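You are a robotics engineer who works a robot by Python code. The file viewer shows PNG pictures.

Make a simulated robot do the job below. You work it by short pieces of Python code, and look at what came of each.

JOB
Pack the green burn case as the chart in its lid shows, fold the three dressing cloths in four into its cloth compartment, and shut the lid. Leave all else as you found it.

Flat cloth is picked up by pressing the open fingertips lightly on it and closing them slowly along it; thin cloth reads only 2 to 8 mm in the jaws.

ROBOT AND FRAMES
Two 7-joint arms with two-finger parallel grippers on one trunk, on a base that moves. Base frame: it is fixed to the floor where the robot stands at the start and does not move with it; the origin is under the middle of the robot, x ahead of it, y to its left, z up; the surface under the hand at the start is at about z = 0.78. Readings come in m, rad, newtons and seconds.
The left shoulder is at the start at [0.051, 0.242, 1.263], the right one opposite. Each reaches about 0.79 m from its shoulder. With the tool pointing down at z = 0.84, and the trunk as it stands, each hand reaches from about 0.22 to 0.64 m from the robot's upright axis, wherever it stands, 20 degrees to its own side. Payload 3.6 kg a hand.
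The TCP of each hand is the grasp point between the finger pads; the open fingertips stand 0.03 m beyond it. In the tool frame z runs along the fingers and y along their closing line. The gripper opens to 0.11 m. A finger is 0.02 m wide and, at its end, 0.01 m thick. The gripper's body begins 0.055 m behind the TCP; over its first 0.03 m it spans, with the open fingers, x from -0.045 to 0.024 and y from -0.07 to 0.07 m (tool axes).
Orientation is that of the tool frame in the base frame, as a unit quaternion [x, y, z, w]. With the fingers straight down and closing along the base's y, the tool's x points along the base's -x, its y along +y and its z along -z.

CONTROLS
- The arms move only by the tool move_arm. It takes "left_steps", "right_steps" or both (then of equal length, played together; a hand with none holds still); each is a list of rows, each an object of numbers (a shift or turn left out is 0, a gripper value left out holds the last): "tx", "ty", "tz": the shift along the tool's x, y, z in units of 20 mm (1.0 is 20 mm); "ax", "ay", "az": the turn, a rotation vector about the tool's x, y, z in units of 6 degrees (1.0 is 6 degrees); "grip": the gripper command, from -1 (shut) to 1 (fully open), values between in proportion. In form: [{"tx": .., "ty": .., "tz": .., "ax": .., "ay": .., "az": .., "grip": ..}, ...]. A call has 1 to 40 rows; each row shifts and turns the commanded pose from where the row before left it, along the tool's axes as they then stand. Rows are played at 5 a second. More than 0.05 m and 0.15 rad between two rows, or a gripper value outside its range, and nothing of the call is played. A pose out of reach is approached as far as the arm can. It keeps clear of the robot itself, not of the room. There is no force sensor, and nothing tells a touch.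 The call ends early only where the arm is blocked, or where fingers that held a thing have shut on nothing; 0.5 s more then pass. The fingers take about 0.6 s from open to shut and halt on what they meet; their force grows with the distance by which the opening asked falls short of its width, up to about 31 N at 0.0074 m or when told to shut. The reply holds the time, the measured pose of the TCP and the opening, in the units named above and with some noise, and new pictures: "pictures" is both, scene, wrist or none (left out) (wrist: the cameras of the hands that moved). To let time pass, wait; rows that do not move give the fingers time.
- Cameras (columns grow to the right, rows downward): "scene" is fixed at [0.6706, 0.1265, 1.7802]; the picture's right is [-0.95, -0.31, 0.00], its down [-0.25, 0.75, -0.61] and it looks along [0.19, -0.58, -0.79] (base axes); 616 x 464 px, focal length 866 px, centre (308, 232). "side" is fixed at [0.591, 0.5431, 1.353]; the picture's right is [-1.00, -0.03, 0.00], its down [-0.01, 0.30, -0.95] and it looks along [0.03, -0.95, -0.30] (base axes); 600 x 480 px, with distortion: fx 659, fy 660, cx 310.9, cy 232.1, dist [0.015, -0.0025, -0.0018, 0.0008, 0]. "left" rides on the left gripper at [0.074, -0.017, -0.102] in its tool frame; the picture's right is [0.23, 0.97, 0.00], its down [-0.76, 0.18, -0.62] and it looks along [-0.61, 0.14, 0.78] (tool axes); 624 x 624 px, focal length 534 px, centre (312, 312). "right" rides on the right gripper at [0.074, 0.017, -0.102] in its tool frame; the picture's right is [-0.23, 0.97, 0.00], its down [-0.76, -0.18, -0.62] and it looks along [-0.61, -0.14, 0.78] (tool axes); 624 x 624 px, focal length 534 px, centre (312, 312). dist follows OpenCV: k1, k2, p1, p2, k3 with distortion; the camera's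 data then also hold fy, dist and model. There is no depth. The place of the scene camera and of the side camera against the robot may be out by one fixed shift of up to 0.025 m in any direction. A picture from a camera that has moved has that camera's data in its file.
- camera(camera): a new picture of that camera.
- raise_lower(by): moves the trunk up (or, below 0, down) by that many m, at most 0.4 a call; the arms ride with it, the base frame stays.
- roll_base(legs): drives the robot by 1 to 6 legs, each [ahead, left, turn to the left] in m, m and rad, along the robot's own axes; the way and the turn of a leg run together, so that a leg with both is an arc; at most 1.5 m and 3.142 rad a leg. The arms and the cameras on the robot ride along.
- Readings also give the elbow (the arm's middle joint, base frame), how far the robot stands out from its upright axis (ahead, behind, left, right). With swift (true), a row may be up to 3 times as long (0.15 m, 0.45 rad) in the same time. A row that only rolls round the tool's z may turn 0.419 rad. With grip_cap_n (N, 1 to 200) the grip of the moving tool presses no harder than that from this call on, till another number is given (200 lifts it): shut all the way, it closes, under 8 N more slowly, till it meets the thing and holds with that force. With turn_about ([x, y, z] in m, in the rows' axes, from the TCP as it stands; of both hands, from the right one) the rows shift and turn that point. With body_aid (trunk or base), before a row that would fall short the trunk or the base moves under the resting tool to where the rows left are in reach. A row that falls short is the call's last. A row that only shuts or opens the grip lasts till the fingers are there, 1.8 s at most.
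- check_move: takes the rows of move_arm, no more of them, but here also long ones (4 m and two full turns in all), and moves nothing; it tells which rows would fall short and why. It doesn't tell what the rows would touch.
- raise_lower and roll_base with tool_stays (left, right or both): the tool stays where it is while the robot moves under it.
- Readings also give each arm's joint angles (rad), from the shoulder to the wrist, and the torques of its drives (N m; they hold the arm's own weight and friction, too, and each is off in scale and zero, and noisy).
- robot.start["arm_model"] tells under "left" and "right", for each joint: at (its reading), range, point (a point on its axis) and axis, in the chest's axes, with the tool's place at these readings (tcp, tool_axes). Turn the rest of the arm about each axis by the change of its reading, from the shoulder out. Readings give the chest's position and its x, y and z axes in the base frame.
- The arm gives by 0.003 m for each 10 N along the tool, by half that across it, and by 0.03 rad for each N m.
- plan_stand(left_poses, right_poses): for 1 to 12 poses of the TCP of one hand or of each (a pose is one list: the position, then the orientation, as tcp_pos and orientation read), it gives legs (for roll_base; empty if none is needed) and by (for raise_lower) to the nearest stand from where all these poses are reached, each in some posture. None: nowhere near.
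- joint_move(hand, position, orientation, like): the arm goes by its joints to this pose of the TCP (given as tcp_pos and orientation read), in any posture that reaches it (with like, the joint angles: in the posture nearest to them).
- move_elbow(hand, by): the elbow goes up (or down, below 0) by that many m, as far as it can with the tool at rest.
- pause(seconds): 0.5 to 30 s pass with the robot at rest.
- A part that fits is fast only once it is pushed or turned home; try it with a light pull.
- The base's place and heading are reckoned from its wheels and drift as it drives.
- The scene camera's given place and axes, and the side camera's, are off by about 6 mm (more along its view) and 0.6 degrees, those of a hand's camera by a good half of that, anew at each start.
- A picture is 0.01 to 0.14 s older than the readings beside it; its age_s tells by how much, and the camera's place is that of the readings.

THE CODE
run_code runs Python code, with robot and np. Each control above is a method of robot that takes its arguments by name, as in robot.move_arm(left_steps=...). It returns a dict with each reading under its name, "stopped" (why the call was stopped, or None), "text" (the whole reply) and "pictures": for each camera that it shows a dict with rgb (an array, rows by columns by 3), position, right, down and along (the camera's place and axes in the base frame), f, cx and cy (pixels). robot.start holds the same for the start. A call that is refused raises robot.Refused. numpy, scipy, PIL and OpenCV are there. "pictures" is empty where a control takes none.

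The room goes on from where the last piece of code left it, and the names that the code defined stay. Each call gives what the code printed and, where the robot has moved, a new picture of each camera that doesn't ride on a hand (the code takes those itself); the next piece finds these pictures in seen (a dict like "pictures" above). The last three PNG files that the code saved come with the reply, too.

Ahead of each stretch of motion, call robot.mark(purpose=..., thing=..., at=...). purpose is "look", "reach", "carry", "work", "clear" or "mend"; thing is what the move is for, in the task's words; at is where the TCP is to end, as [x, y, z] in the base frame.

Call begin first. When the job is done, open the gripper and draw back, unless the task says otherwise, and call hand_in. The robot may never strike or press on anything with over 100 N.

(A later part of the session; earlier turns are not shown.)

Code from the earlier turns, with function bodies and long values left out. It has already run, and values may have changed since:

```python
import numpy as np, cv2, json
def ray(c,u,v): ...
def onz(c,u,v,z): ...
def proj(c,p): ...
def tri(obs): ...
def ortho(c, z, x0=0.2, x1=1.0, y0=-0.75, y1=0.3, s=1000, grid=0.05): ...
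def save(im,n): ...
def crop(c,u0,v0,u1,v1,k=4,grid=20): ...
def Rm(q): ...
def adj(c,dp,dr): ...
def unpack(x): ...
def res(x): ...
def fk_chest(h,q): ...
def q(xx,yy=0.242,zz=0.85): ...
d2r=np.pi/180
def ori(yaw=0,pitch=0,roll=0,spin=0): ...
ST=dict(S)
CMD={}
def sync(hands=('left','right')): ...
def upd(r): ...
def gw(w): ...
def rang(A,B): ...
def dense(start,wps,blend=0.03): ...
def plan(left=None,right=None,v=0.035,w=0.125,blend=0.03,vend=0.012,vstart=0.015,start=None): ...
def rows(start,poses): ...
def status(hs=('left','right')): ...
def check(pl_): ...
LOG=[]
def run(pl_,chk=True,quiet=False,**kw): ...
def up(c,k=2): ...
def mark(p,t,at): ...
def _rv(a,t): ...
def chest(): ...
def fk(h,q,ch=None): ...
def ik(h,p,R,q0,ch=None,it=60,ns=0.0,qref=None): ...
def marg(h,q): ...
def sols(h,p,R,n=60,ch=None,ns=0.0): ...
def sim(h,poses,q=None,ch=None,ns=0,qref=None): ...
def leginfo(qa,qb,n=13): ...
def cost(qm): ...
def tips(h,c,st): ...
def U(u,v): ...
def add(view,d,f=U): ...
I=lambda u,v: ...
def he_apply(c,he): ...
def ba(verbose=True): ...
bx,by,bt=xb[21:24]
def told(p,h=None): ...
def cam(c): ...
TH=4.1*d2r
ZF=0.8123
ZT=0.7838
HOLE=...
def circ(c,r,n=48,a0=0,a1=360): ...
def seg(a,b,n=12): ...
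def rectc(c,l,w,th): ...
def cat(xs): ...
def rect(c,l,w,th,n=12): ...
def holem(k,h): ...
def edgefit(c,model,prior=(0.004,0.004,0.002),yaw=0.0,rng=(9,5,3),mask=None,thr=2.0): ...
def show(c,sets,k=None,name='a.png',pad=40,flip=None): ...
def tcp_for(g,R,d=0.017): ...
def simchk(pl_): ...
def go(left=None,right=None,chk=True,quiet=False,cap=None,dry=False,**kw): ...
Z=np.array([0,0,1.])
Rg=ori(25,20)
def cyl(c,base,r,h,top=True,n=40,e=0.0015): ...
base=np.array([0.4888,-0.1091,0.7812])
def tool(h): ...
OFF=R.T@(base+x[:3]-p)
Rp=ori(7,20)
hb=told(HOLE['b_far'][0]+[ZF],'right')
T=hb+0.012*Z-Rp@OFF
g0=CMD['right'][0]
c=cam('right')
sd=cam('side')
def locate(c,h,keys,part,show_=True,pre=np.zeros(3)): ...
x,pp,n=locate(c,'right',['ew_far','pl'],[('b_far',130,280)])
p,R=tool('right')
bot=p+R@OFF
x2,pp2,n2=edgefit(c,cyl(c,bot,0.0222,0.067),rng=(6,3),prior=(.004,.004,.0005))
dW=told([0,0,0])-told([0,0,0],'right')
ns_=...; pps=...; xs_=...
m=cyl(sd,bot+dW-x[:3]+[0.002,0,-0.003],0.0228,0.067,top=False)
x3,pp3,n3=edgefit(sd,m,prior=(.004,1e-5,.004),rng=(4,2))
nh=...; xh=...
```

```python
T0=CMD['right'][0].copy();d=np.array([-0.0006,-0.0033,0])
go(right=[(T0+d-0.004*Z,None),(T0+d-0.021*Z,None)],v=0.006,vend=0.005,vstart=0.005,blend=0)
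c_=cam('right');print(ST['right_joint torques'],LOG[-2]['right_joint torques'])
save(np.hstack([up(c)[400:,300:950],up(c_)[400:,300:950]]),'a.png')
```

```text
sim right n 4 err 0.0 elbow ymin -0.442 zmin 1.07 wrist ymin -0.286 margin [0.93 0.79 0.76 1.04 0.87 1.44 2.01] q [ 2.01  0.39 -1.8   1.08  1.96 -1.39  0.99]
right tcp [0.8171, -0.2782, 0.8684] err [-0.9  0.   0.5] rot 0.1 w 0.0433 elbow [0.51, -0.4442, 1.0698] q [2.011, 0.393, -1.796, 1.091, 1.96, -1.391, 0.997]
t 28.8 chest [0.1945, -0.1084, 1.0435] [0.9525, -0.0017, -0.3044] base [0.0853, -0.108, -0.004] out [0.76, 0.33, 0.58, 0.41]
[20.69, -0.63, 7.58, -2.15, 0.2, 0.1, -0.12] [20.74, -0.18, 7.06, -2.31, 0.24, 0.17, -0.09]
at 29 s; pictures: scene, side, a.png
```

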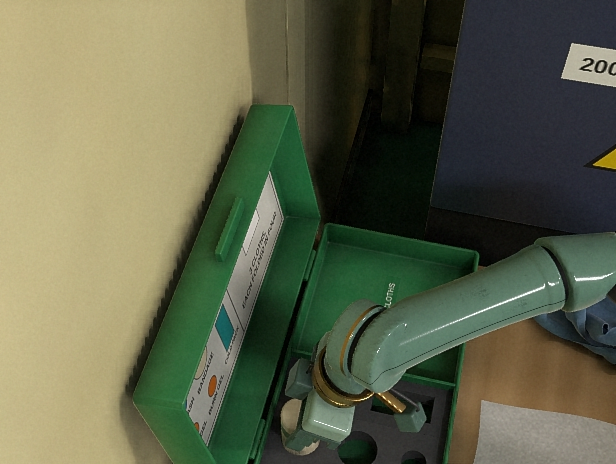

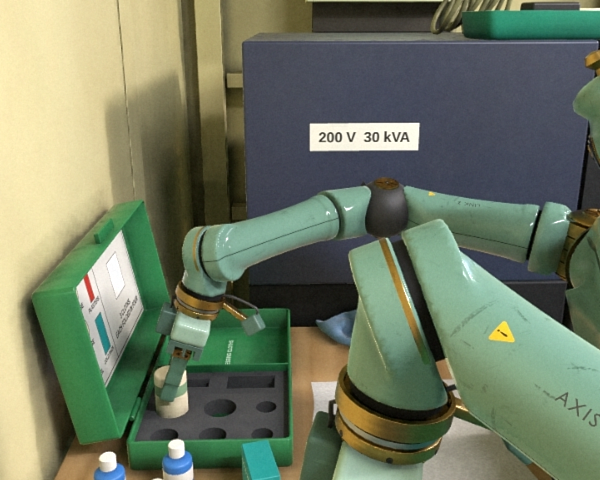

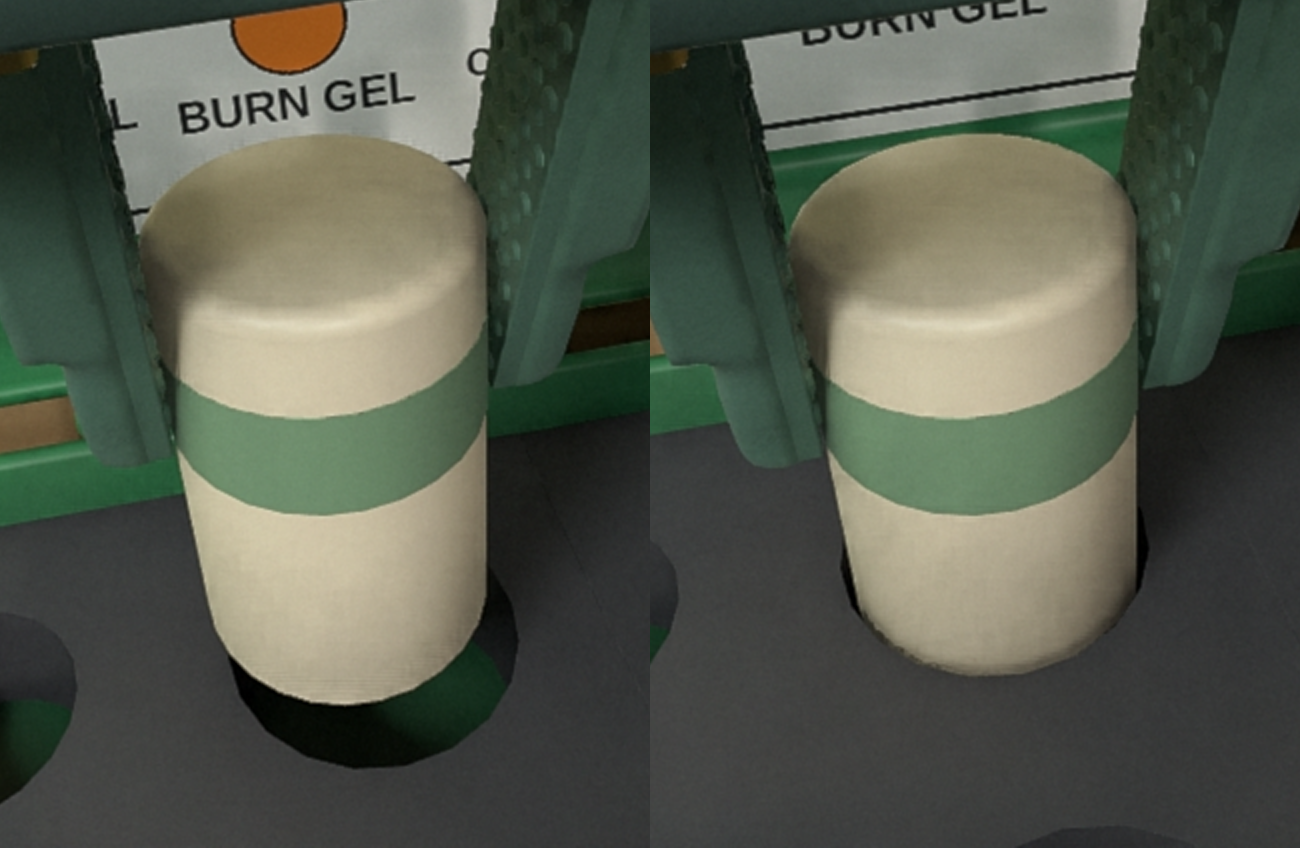

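```python
go(right=[(T0+d-0.038*Z,None)],v=0.008,vend=0.005,quiet=True)
mark('clear','bandage',CMD['right'][0]+0.07*Z)
go(right=[(None,None,gw(0.058))],chk=False,quiet=True)
plc=told([0.6295,0.0256,0.852],'right');Rg=ori(99.3,18);G=tcp_for(plc-0.014*Z,Rg)
g0=CMD['right'][0]
mark('reach','plasters',G)
go(right=[(g0+0.085*Z,None),(G+0.085*Z,Rg,gw(0.055)),(G+0.05*Z,Rg)],blend=0.04)
c=cam('right');save(up(c),'a.png')
```

```text
sim right n 3 err 0.0001 elbow ymin -0.442 zmin 1.061 wrist ymin -0.286 margin [0.97 0.79 0.76 1.04 0.91 1.48 2.01] q [ 1.98  0.38 -1.8   1.08  1.93 -1.36  0.99]
 sim right n 2 err 0.0 elbow ymin -0.44 zmin 1.064 wrist ymin -0.286 margin [0.98 0.78 0.74 1.04 0.92 1.52 2.03] q [ 1.98  0.38 -1.83  1.07  1.94 -1.34  0.98]
 sim right n 18 err 0.0 elbow ymin -0.44 zmin 1.06 wrist ymin -0.286 margin [0.85 0.34 0.75 1.03 0.55 1.18 1.98] q [ 1.94 -0.06 -1.51  1.19  2.24 -1.63 -0.  ]
right tcp [0.6278, 0.019, 0.9017] err [-0.9 -0.1  0.7] rot 0.2 w 0.0543 elbow [0.5209, -0.3029, 1.0599] q [1.941, -0.059, -1.506, 1.201, 2.241, -1.641, 0.014]
t 34.7 chest [0.1941, -0.1081, 1.0442] [0.9528, -0.0017, -0.3034] base [0.0853, -0.108, -0.004] out [0.61, 0.33, 0.58, 0.3]
at 35 s; pictures: scene, side, a.png
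```

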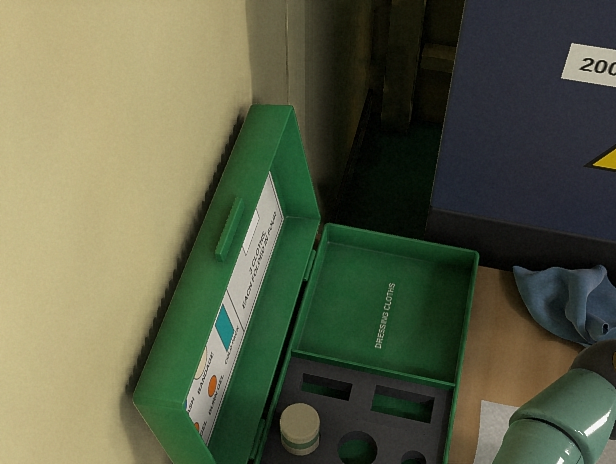

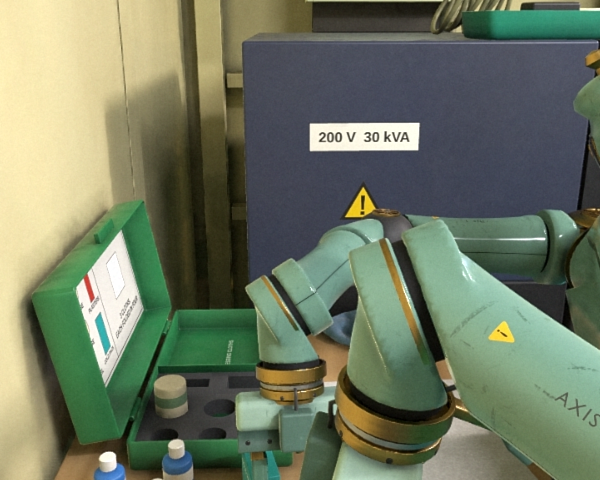

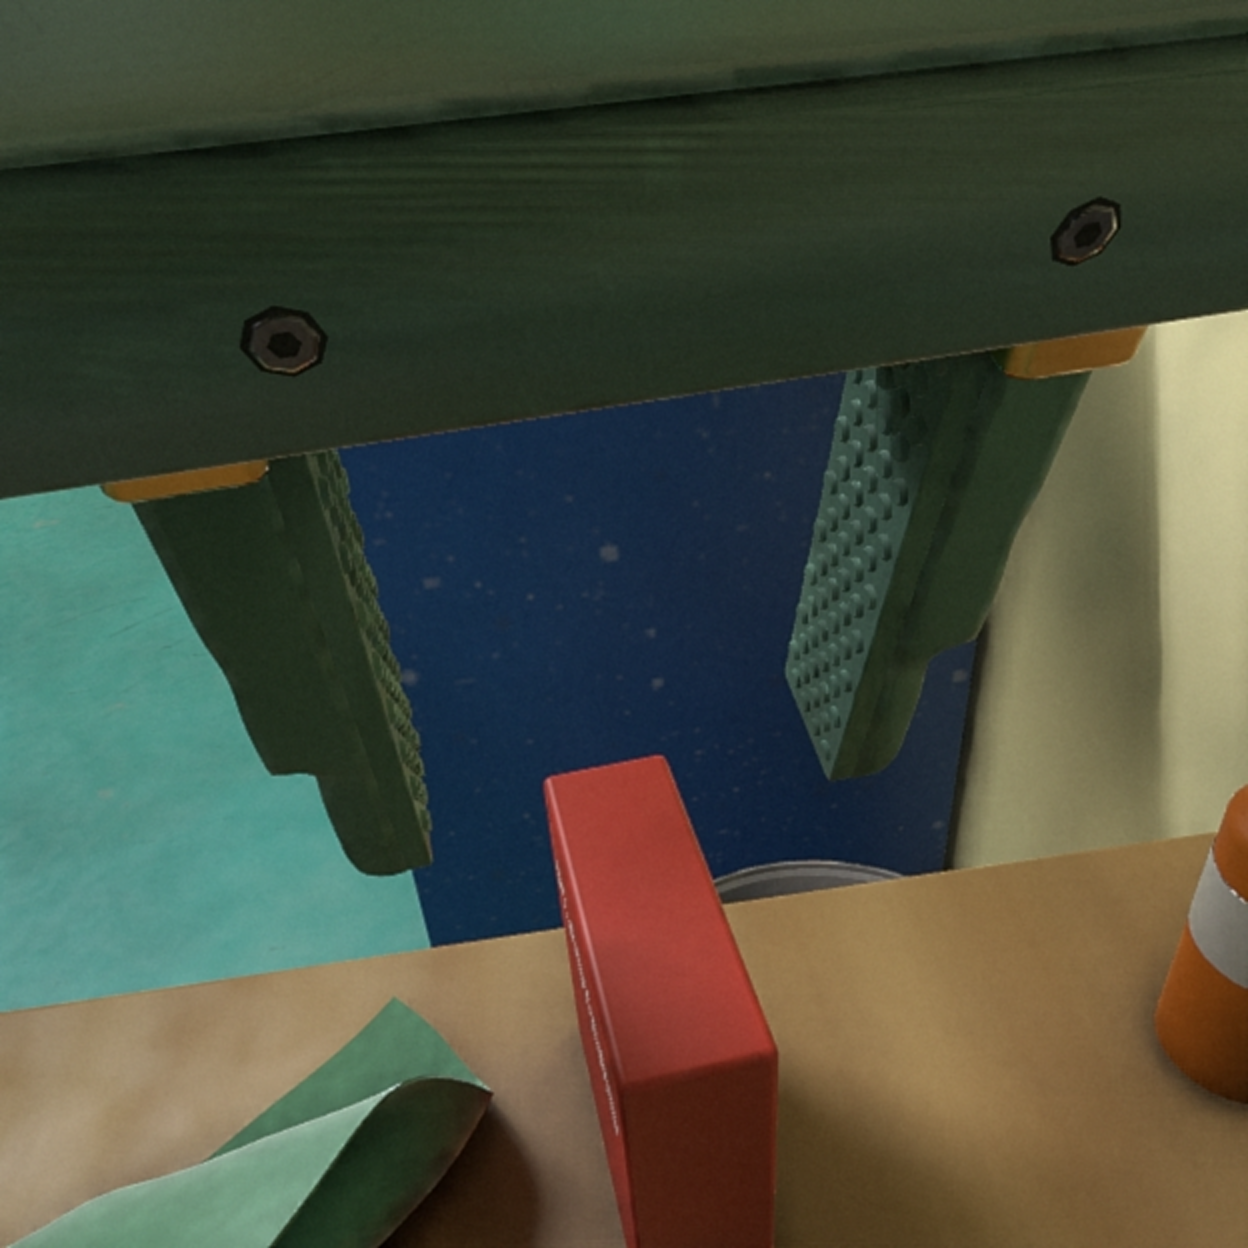

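```python
k=np.array([onz(c,*U(*uv),plc[2]) for uv in[(544,777),(664,755),(777,1050),(622,1083)]]);ctr=k.mean(0);e=(k[0]+k[1]-k[2]-k[3])/2
print(k,ctr,np.linalg.norm(e),np.linalg.norm(k[0]-k[1]),np.linalg.norm(k[2]-k[3]),np.degrees(np.arctan2(e[1],e[0])))
yw=np.degrees(np.arctan2(e[1],e[0]));assert abs(yw-99.3)<3 and np.linalg.norm(ctr-plc)<0.006
Rg=ori(yw,18);G=tcp_for(ctr-0.014*Z,Rg)
go(right=[(G,Rg,gw(0.04))],v=0.02,vend=0.008,quiet=True)
go(right=[(None,None,-1)],chk=False)
c=cam('right');save(up(c),'a.png')
```

```text
[[ 0.6143  0.0538  0.8488]
 [ 0.6355  0.0567  0.8488]
 [ 0.6448 -0.0029  0.8488]
 [ 0.6245 -0.0055  0.8488]] [0.6298 0.0255 0.8488] 0.06023898115052671 0.021382545887916195 0.020519397996886738 99.26983203709273
 sim right n 4 err 0.0001 elbow ymin -0.303 zmin 1.028 wrist ymin -0.039 margin [1.05 0.34 1.03 1.16 0.65 1.24 2.96] q [ 1.84 -0.06 -1.54  1.19  2.13 -1.56 -0.04]
 sim right n 2 err 0.0 elbow ymin -0.302 zmin 1.027 wrist ymin -0.038 margin [1.13 0.34 1.03 1.16 0.73 1.3  2.96] q [ 1.84 -0.06 -1.53  1.19  2.13 -1.57 -0.04]
right tcp [0.6303, 0.0207, 0.8517] err [-0.3  0.4  0.7] rot 0.3 w 0.0217 elbow [0.5209, -0.301, 1.0282] q [1.841, -0.065, -1.534, 1.192, 2.131, -1.571, -0.03]
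t 37.7 chest [0.1943, -0.108, 1.0441] [0.9528, -0.0018, -0.3036] base [0.0853, -0.108, -0.004] out [0.61, 0.33, 0.58, 0.3]
at 38 s; pictures: scene, side, a.png
```

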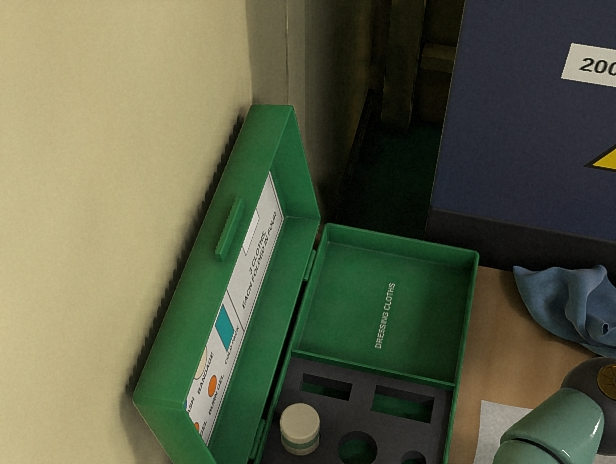

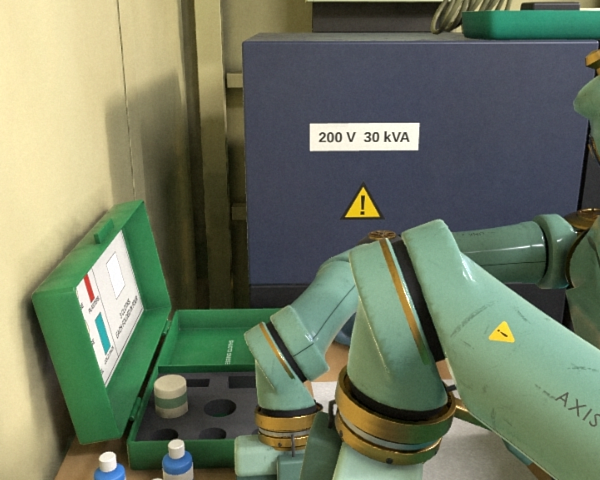

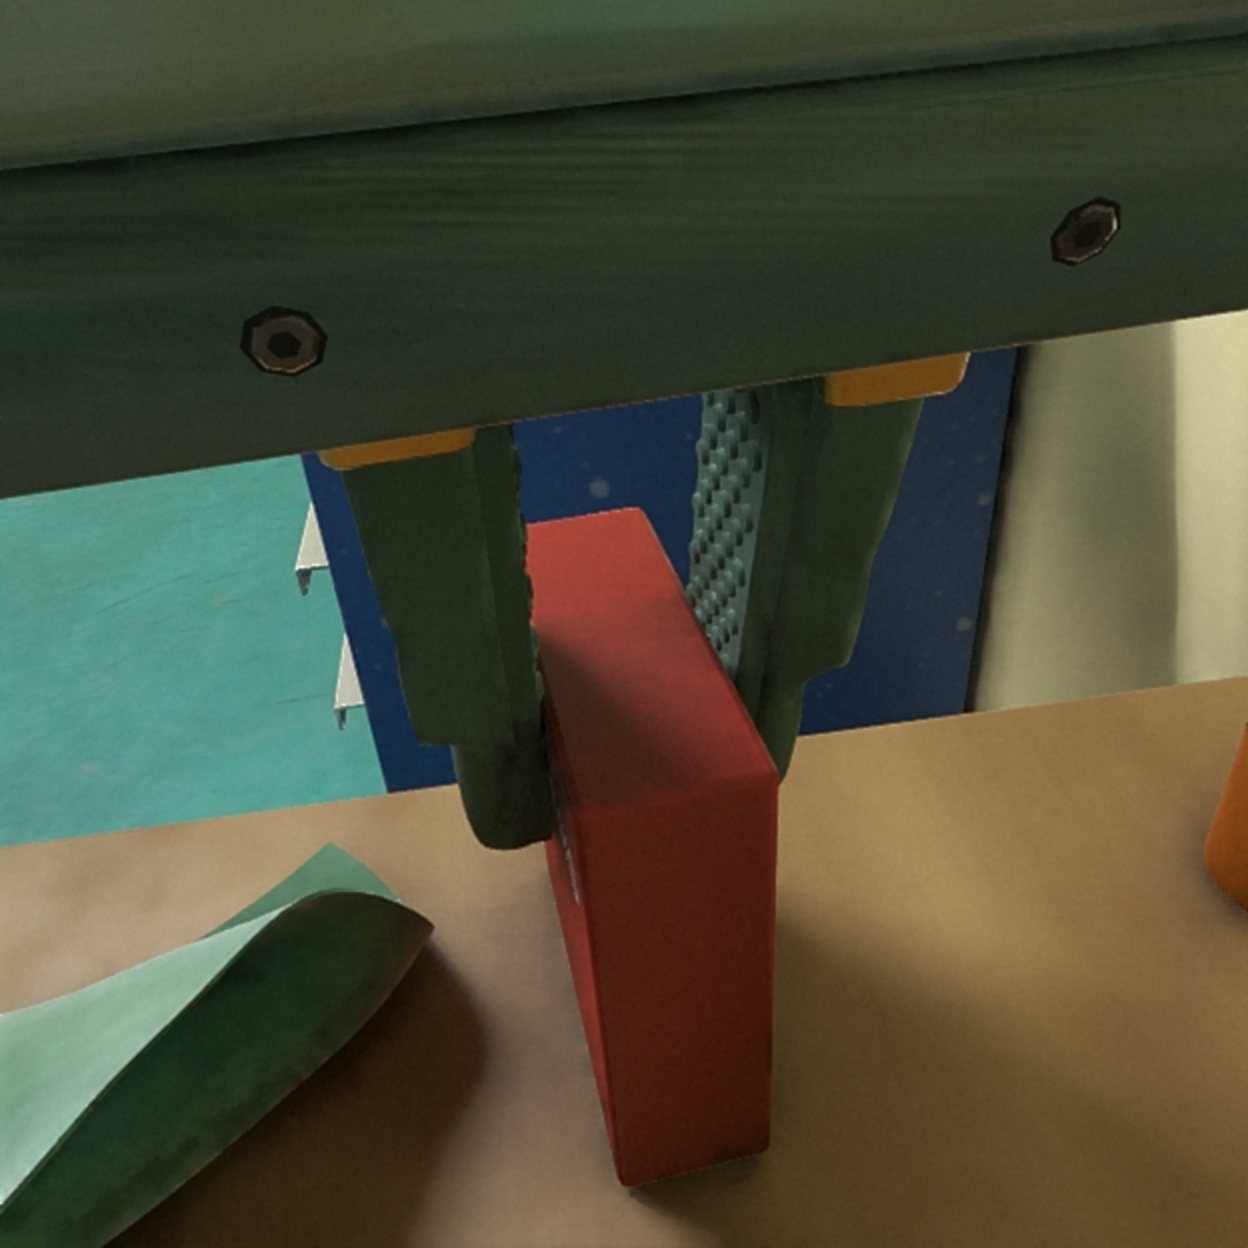

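```python
ztr=told([0,0,ZT],'right')[2];ztl=told([0,0,ZT],'left')[2]
nb=np.array([onz(c,*U(*uv),ztr) for uv in[(619,1188),(771,1151)]]);e1=np.array([np.cos(yw*d2r),np.sin(yw*d2r),0]);print(nb,np.linalg.norm(nb[0]-nb[1]),nb.mean(0)+0.0305*e1,ctr)
print(tri([(c,*U(779,774)),(dict(c),*U(779,774))]) if False else '')
p,R=tool('right');base=(nb.mean(0)+0.0305*e1+[ctr[0],ctr[1],ztr])/2;OFF=R.T@(base-p);OFF[1]=0;print(OFF)
Rp=ori((TH-bt)/d2r,18);hb=told(HOLE['pl'][0]+[ZF],'right');T=hb+[-0.0005,-0.003,0.010]-Rp@OFF
mark('carry','plasters',T-0.036*Z)
g0=CMD['right'][0]
go(right=[(g0+0.10*Z,None),([T[0],T[1],g0[2]+0.10],Rp),(T,Rp)],blend=0.025)
c=cam('right');save(up(c),'a.png');sc=cam('scene');sd=cam('side')
```

```text
[[ 0.6251 -0.0075  0.7806]
 [ 0.6462 -0.0044  0.7806]] 0.02127080816485502 [0.6307 0.0241 0.7806] [0.6298 0.0255 0.8488]

[0.0179 0.     0.0689]
 sim right n 20 err 0.0002 elbow ymin -0.483 zmin 1.036 wrist ymin -0.354 margin [0.82 0.33 0.77 1.05 0.53 1.14 2.05] q [ 2.05  0.53 -1.79  1.12  2.04 -1.47  0.94]
STOPPED clock: 39.0
left_tcp_pos: [0.5793, 0.2198, 1.0204]
left_orientation: [0.088, 0.992, -0.006, 0.086]
left_width: 0.1098
left_joint angles: [2.508, 1.159, -1.766, 1.953, 2.553, -2.093, 1.337]
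left_joint torques: [14.74, -3.54, 8.09, -1.2, 0.06, -0.2, -0.09]
left_elbow: [0.338, 0.4081, 1.1241]
right_tcp_pos: [0.632, 0.0161, 0.935]
right_orientation: [0.747, -0.646, -0.117, -0.103]
right_width: 0.003
right_joint angles: [2.002, -0.059, -1.489, 1.173, 2.309, -1.688, 0.035]
right_joint torques: [18.35, 0.79, 7.99, -0.53, 0.57, 0.21, 0.02]
right_elbow: [0.5189, -0.303, 1.08]
right joints allow a turn about the tool's z of: [3.316, -3.491]
trunk travel left (down, up): [-0.158, 0.605]
robot x, y, heading: [0.0854, -0.108, -0.004]
stands out: [0.61, 0.33, 0.58, 0.3]
chest position: [0.1941, -0.108, 1.0451]
chest axes: [[0.9531, -0.0018, -0.3026], [0.0018, 1.0, -0.0003], [0.3026, -0.0002, 0.9531]]
stopped in row 4 (right hand): the held thing left the tool; the commanded pose is now the measured one
left tcp [0.5793, 0.2198, 1.0204] err [-0.7 -0.2  0.4] rot 0.0 w 0.1098 elbow [0.338, 0.4081, 1.1241] q [2.508, 1.159, -1.766, 1.953, 2.553, -2.093, 1.337]
right tcp [0.632, 0.0161, 0.935] err [-178.   366.1   44.8] rot 94.1 w 0.003 elbow [0.5189, -0.303, 1.08] q [2.002, -0.059, -1.489, 1.173, 2.309, -1.688, 0.035]
t 39.0 chest [0.1941, -0.108, 1.0451] [0.9531, -0.0018, -0.3026] base [0.0854, -0.108, -0.004] out [0.61, 0.33, 0.58, 0.3]
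Traceback (most recent call last):
  File "code29", line 9, in <module>
    go(right=[(g0+0.10*Z,None),([T[0],T[1],g0[2]+0.10],Rp),(T,Rp)],blend=0.025)
    ~~^^^^^^^^^^^^^^^^^^^^^^^^^^^^^^^^^^^^^^^^^^^^^^^^^^^^^^^^^^^^^^^^^^^^^^^^^
  File "code20", line 53, in go
    return run(pl_,chk,quiet,**({'grip_cap_n':cap} if cap else {}))
  File "code8", line 74, in run
    print('STOPPED',r['text']);status();sync(pl_.keys());raise RuntimeError('stopped')
                                                         ^^^^^^^^^^^^^^^^^^^^^^^^^^^^^
RuntimeError: stopped
at 39 s; pictures: scene, side
```

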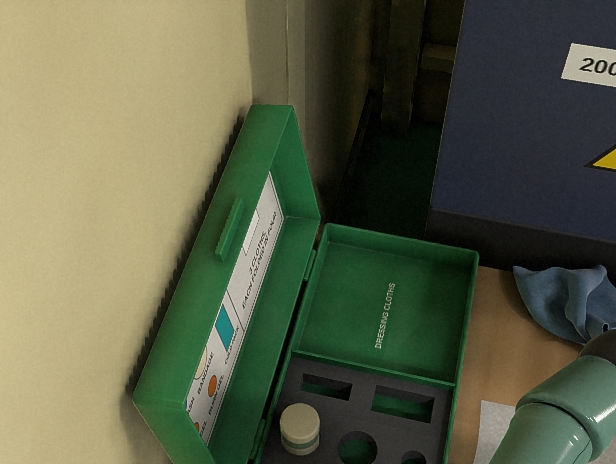

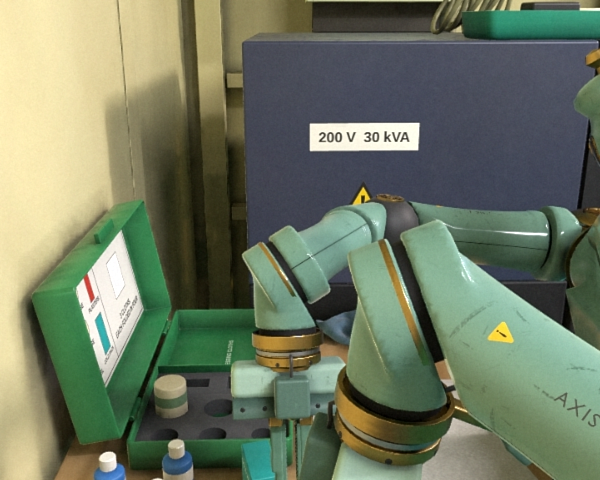

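```python
c=cam('right');save(up(c),'a.png');cl=cam('left');save(up(cl),'b.png')
for l in LOG[-3:]: print(l['clock'],l['right_width'],l['right_joint torques'])
```

```text
34.7 0.0543 [17.01, -0.18, 7.39, -1.3, 0.34, 0.34, -0.14]
35.9 0.0407 [17.94, -0.37, 8.0, -0.15, 0.3, 0.32, 0.0]
37.7 0.0217 [17.23, -0.82, 8.33, -0.04, 0.42, 0.26, -0.07]
at 39 s; pictures: a.png, b.png
```

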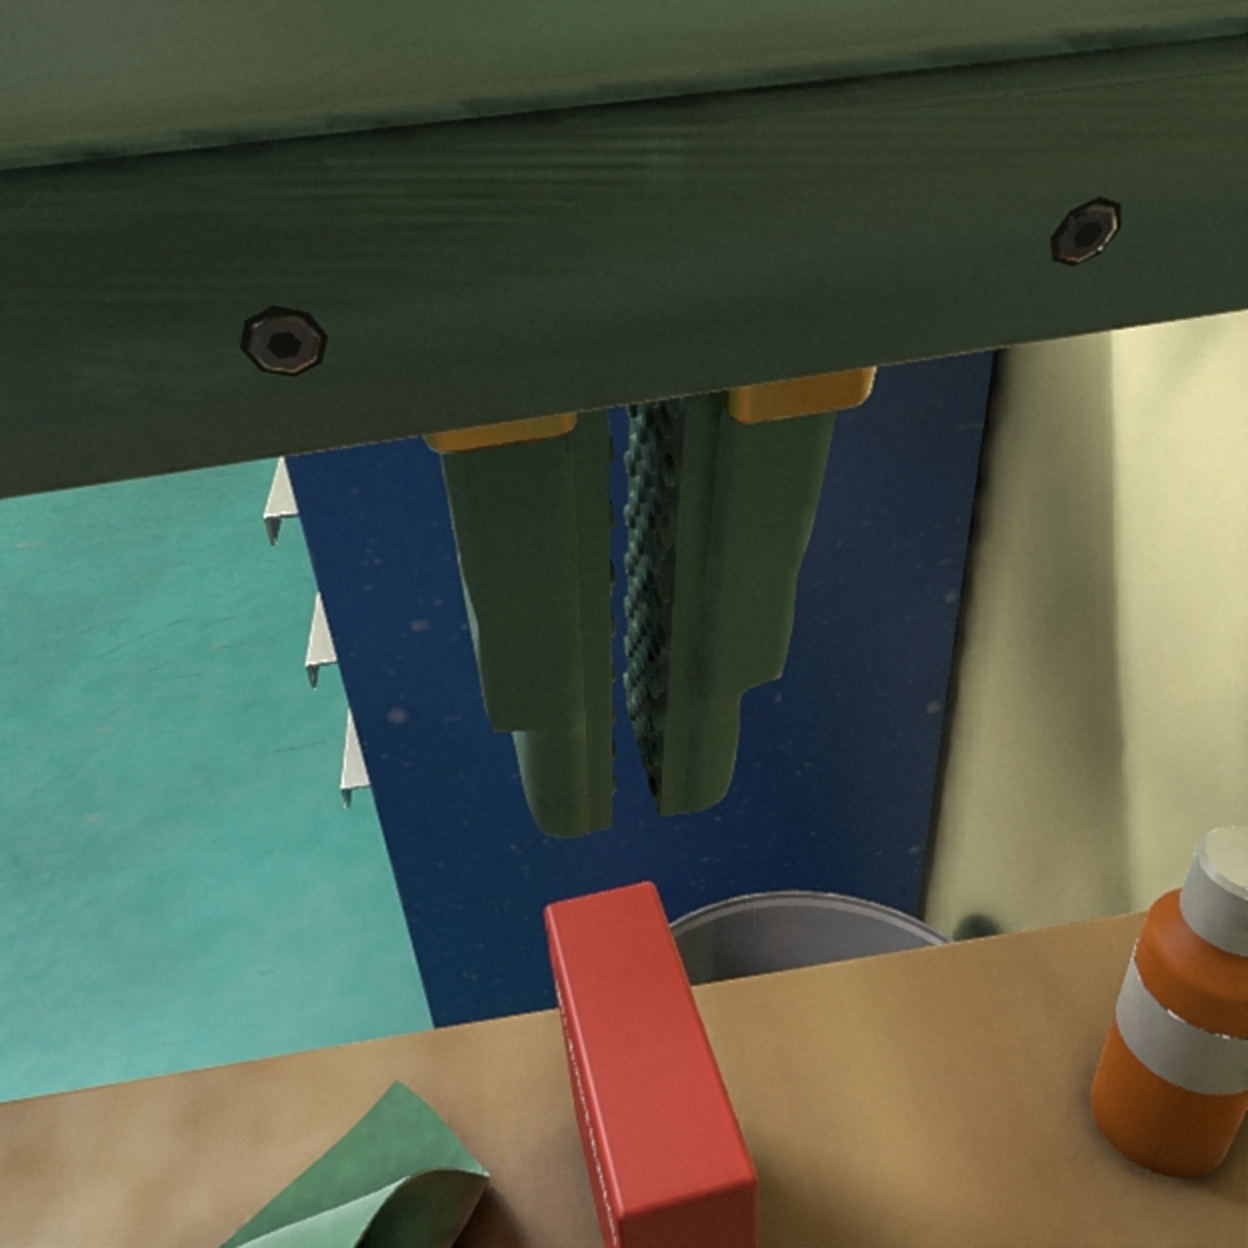

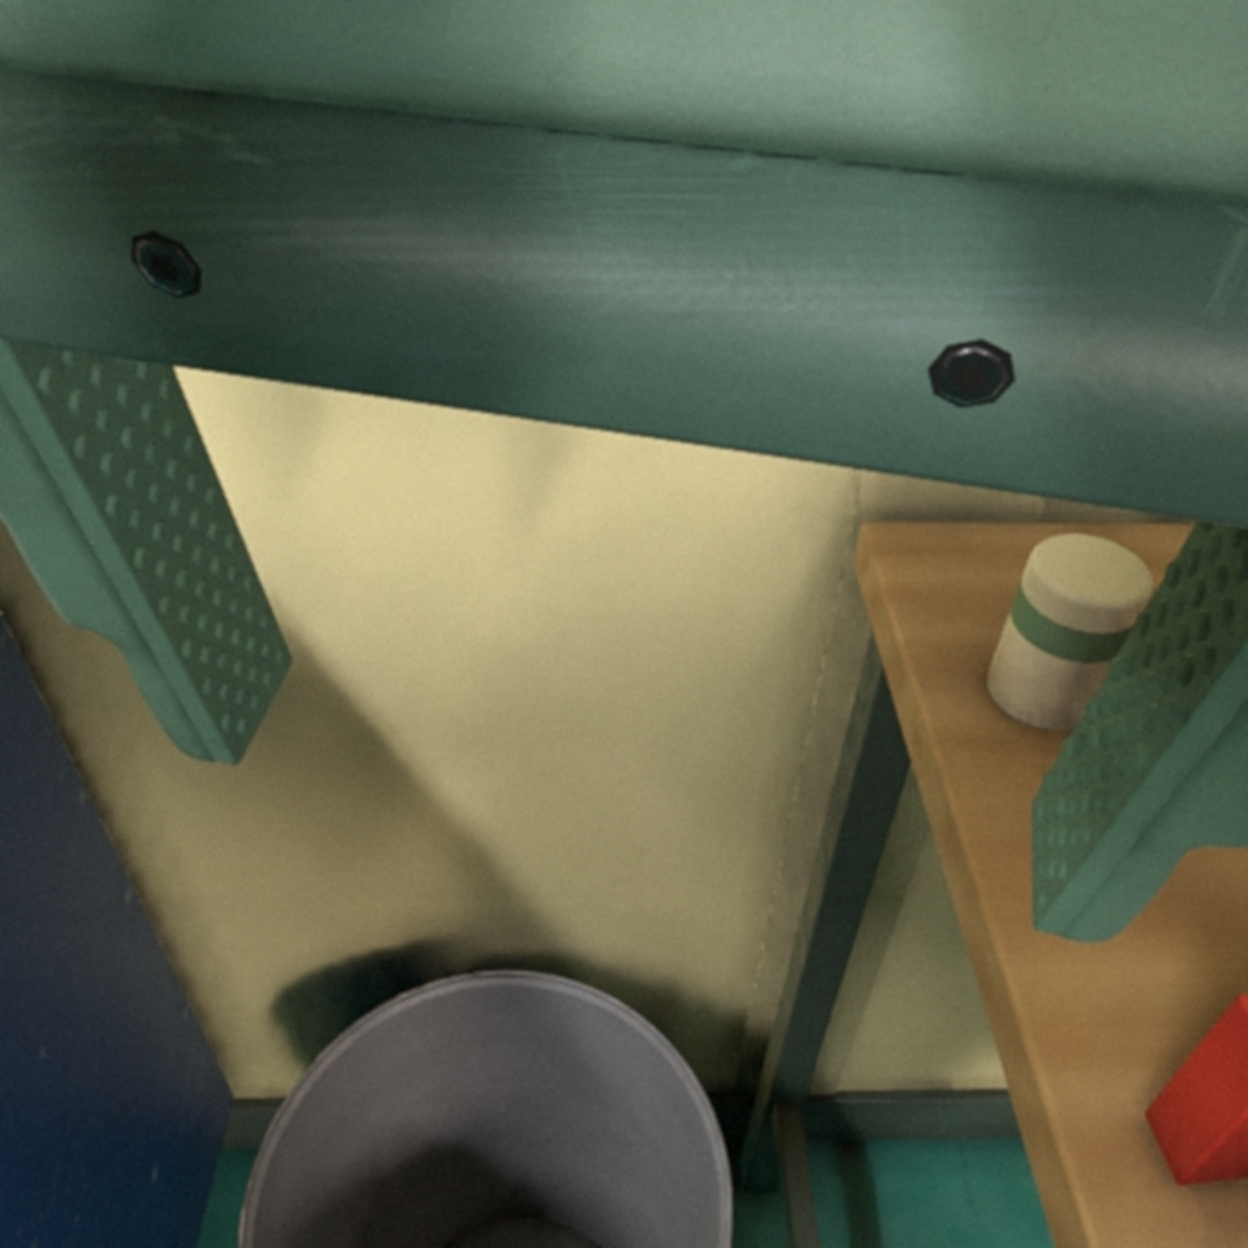

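```python
def grip(hs,g=-1,cap=None,hold=0):
    hs=[hs] if isinstance(hs,str) else hs
    r=upd(robot.move_arm(**{h+'_steps':[dict(grip=g)]*(1+hold) for h in hs},**({'grip_cap_n':cap} if cap else {})))
    for h in hs: CMD[h][2]=g
    print('grip',[ST[h+'_width'] for h in hs],'t',ST['clock'],r['stopped'])
k=np.array([onz(c,*U(*uv),plc[2]) for uv in[(544,906),(654,881),(755,1181),(618,1217)]]);ctr=k.mean(0);e=(k[0]+k[1]-k[2]-k[3])/2
yw=np.degrees(np.arctan2(e[1],e[0]));print(ctr,yw,np.linalg.norm(e),np.linalg.norm(k[0]-k[1]),np.linalg.norm(k[2]-k[3]))
assert abs(yw-99.3)<3 and np.linalg.norm(ctr-plc)<0.006
Rg=ori(yw,18);G=tcp_for(ctr-0.014*Z,Rg)
mark('mend','plasters',G)
go(right=[(G+0.055*Z,Rg,gw(0.045)),(G,Rg)],v=0.012,vend=0.008,quiet=True)
grip('right',cap=15,hold=1)
c=cam('right');save(up(c),'a.png')
```

```text
[0.6313 0.0236 0.8488] 98.94268595431551 0.06083954612699516 0.02180344930758687 0.020811955095379416
 sim right n 8 err 0.0001 elbow ymin -0.303 zmin 1.029 wrist ymin -0.041 margin [0.99 0.34 1.02 1.14 0.57 1.19 2.96] q [ 1.84 -0.06 -1.55  1.19  2.13 -1.55 -0.04]
grip [0.0217] t 42.9 None
at 43 s; pictures: scene, side, a.png
```

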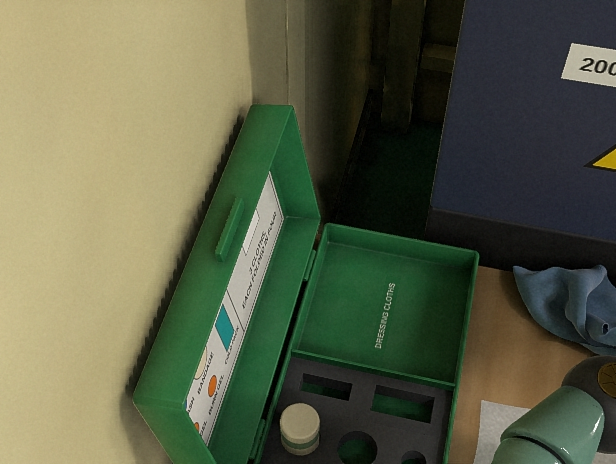

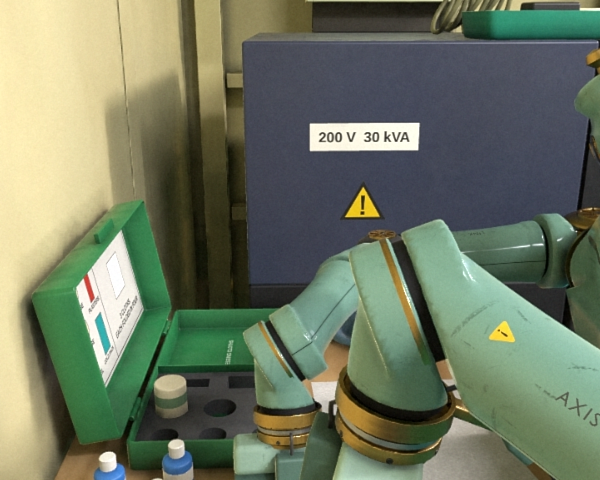

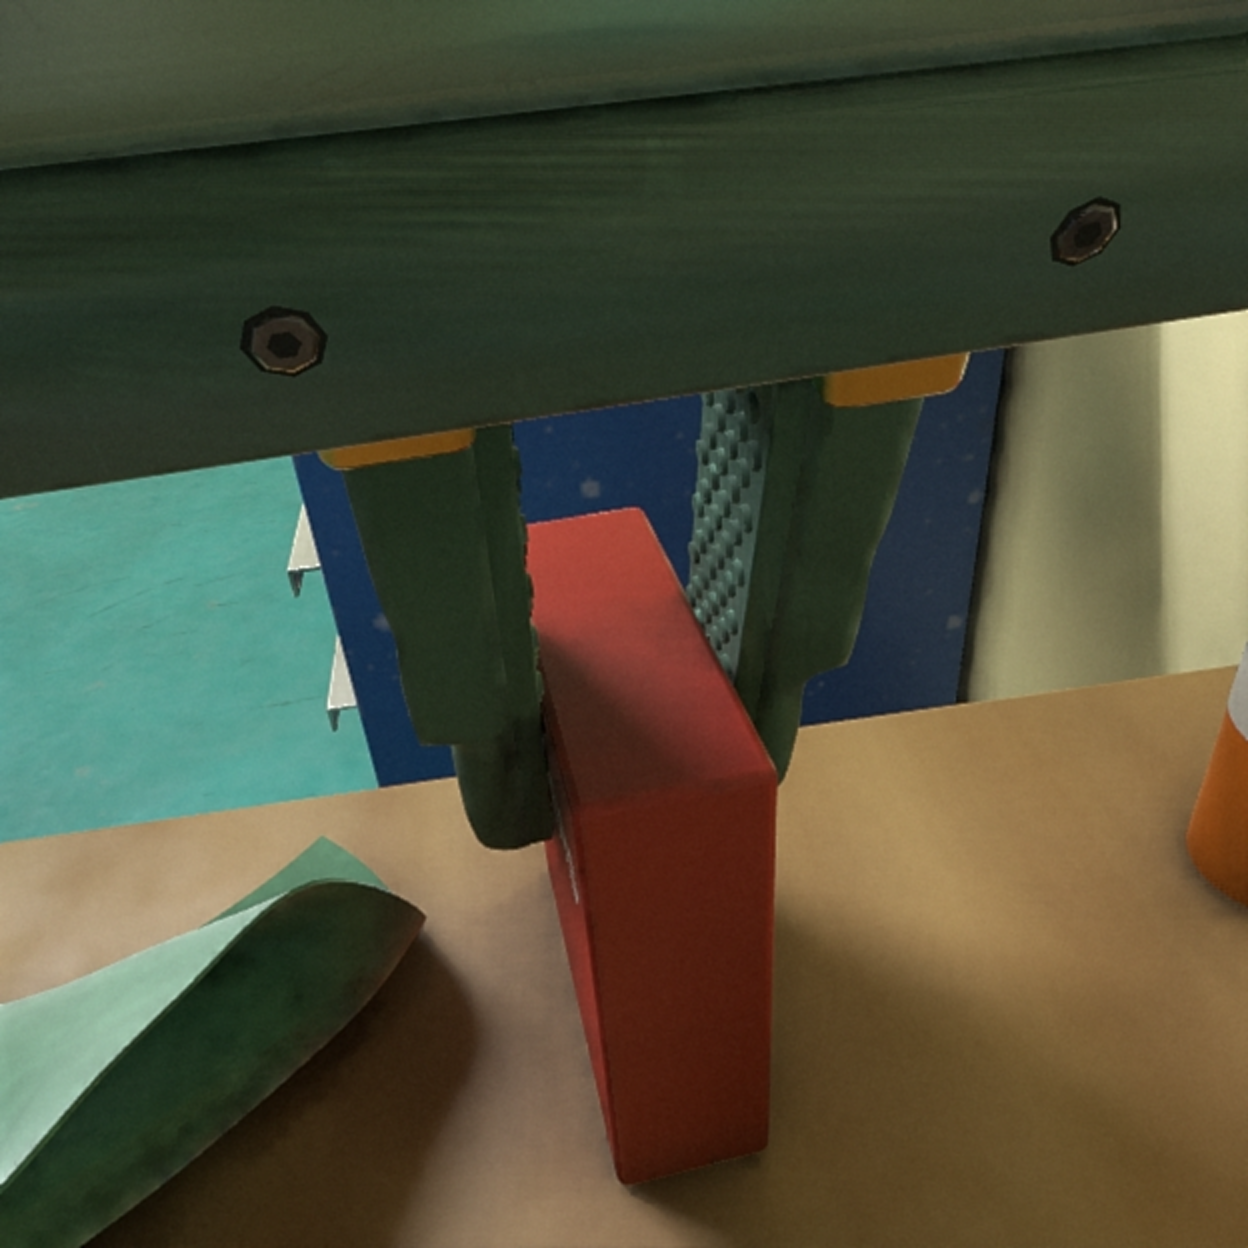

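```python
grip('right',cap=25)
p,R=tool('right');nb=np.array([onz(c,*U(*uv),ztr) for uv in[(619,1186),(770,1149)]]);e1=np.array([np.cos(yw*d2r),np.sin(yw*d2r),0])
base=(nb.mean(0)+0.0305*e1+[ctr[0],ctr[1],ztr])/2;OFF=R.T@(base-p);OFF[1]=0;print(OFF)
g0=CMD['right'][0].copy();mark('carry','plasters',T-0.036*Z)
go(right=[(g0+0.015*Z,None)],v=0.005,vstart=0.005,vend=0.005)
c_=cam('right');save(np.hstack([up(c)[400:,300:950],up(c_)[400:,300:950]]),'a.png');print(ST['right_joint torques'])
```

```text
grip [0.0213] t 43.3 None
[0.0172 0.     0.0689]
 sim right n 4 err 0.0 elbow ymin -0.303 zmin 1.029 wrist ymin -0.04 margin [1.11 0.34 1.03 1.15 0.71 1.27 2.97] q [ 1.86 -0.06 -1.52  1.19  2.16 -1.59 -0.02]
right tcp [0.6317, 0.0185, 0.8659] err [-0.4  0.  -0.1] rot 0.3 w 0.0213 elbow [0.522, -0.303, 1.0369] q [1.864, -0.059, -1.522, 1.194, 2.159, -1.592, -0.014]
t 44.6 chest [0.1939, -0.108, 1.0451] [0.9532, -0.0018, -0.3024] base [0.0853, -0.108, -0.004] out [0.61, 0.33, 0.58, 0.3]
[18.49, -0.83, 8.35, -0.41, 0.57, 0.21, -0.13]
at 45 s; pictures: scene, side, a.png
```

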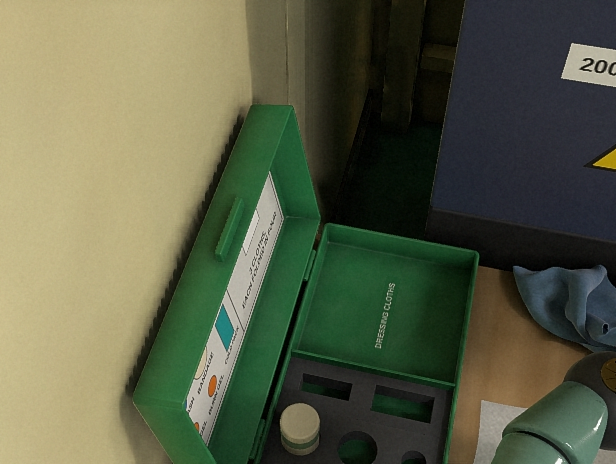

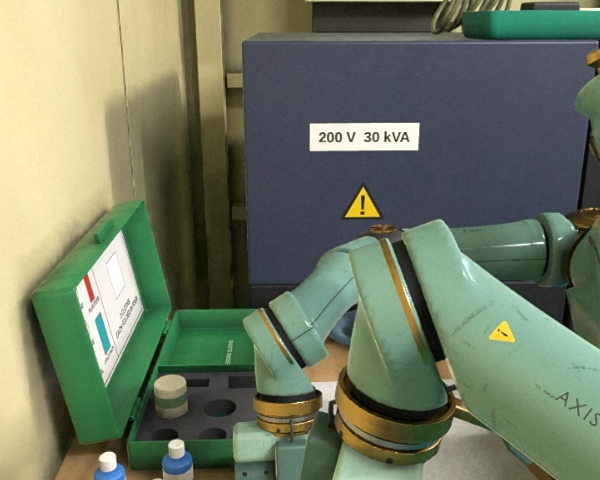

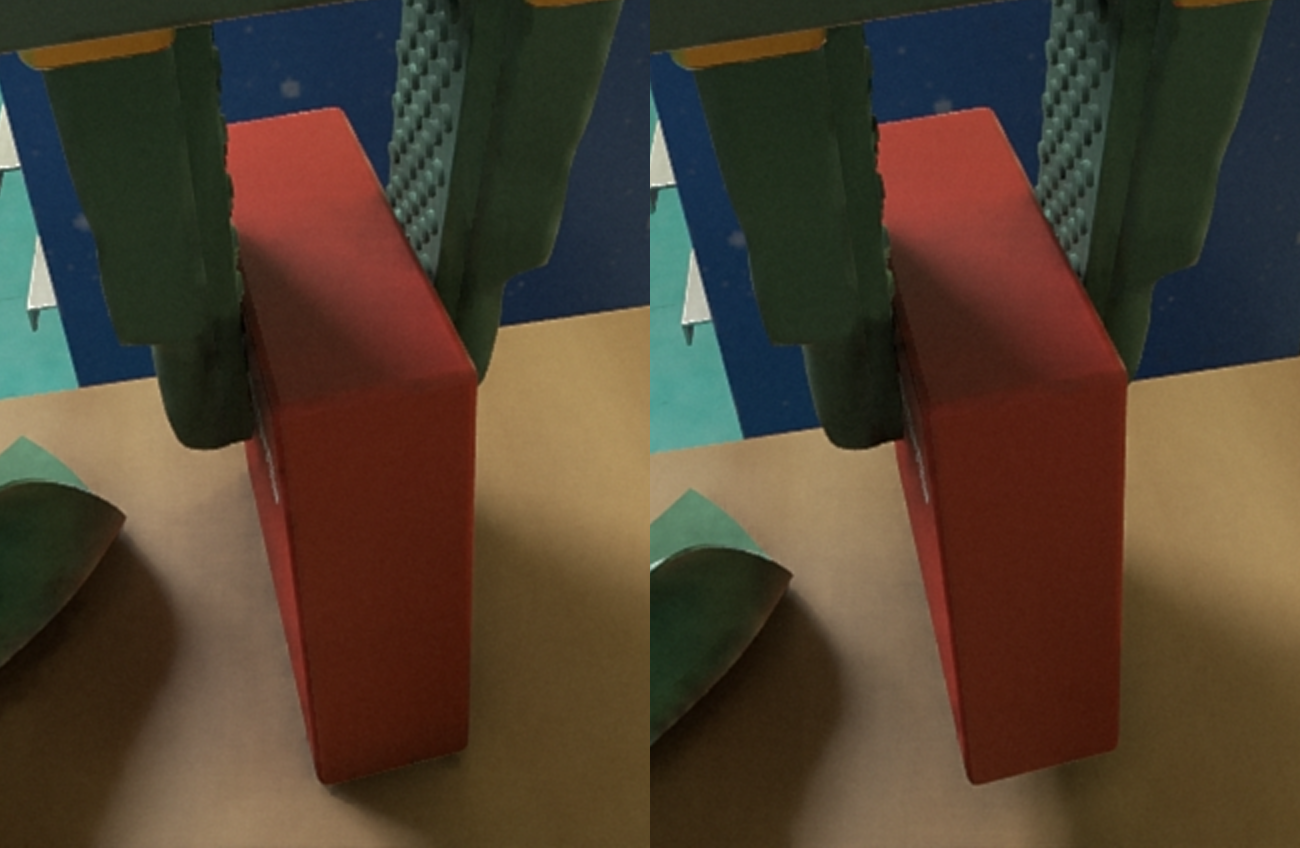

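```python
T=hb+[-0.0005,-0.003,0.010]-Rp@OFF
go(right=[(g0+0.10*Z,None),([T[0],T[1],g0[2]+0.10],Rp),(T,Rp)],blend=0.025)
c=cam('right');save(up(c),'a.png');sc=cam('scene');sd=cam('side')
```

```text
sim right n 19 err 0.0002 elbow ymin -0.484 zmin 1.045 wrist ymin -0.354 margin [0.82 0.34 0.77 1.05 0.54 1.14 2.05] q [ 2.05  0.53 -1.79  1.12  2.03 -1.47  0.94]
right tcp [0.8085, -0.3513, 0.8904] err [-0.9 -1.2  0.4] rot 0.3 w 0.0213 elbow [0.4899, -0.486, 1.084] q [2.059, 0.538, -1.81, 1.133, 2.035, -1.457, 0.949]
t 49.0 chest [0.1938, -0.1082, 1.0452] [0.9532, -0.0017, -0.3023] base [0.0853, -0.108, -0.004] out [0.75, 0.33, 0.58, 0.45]
at 49 s; pictures: scene, side, a.png
```

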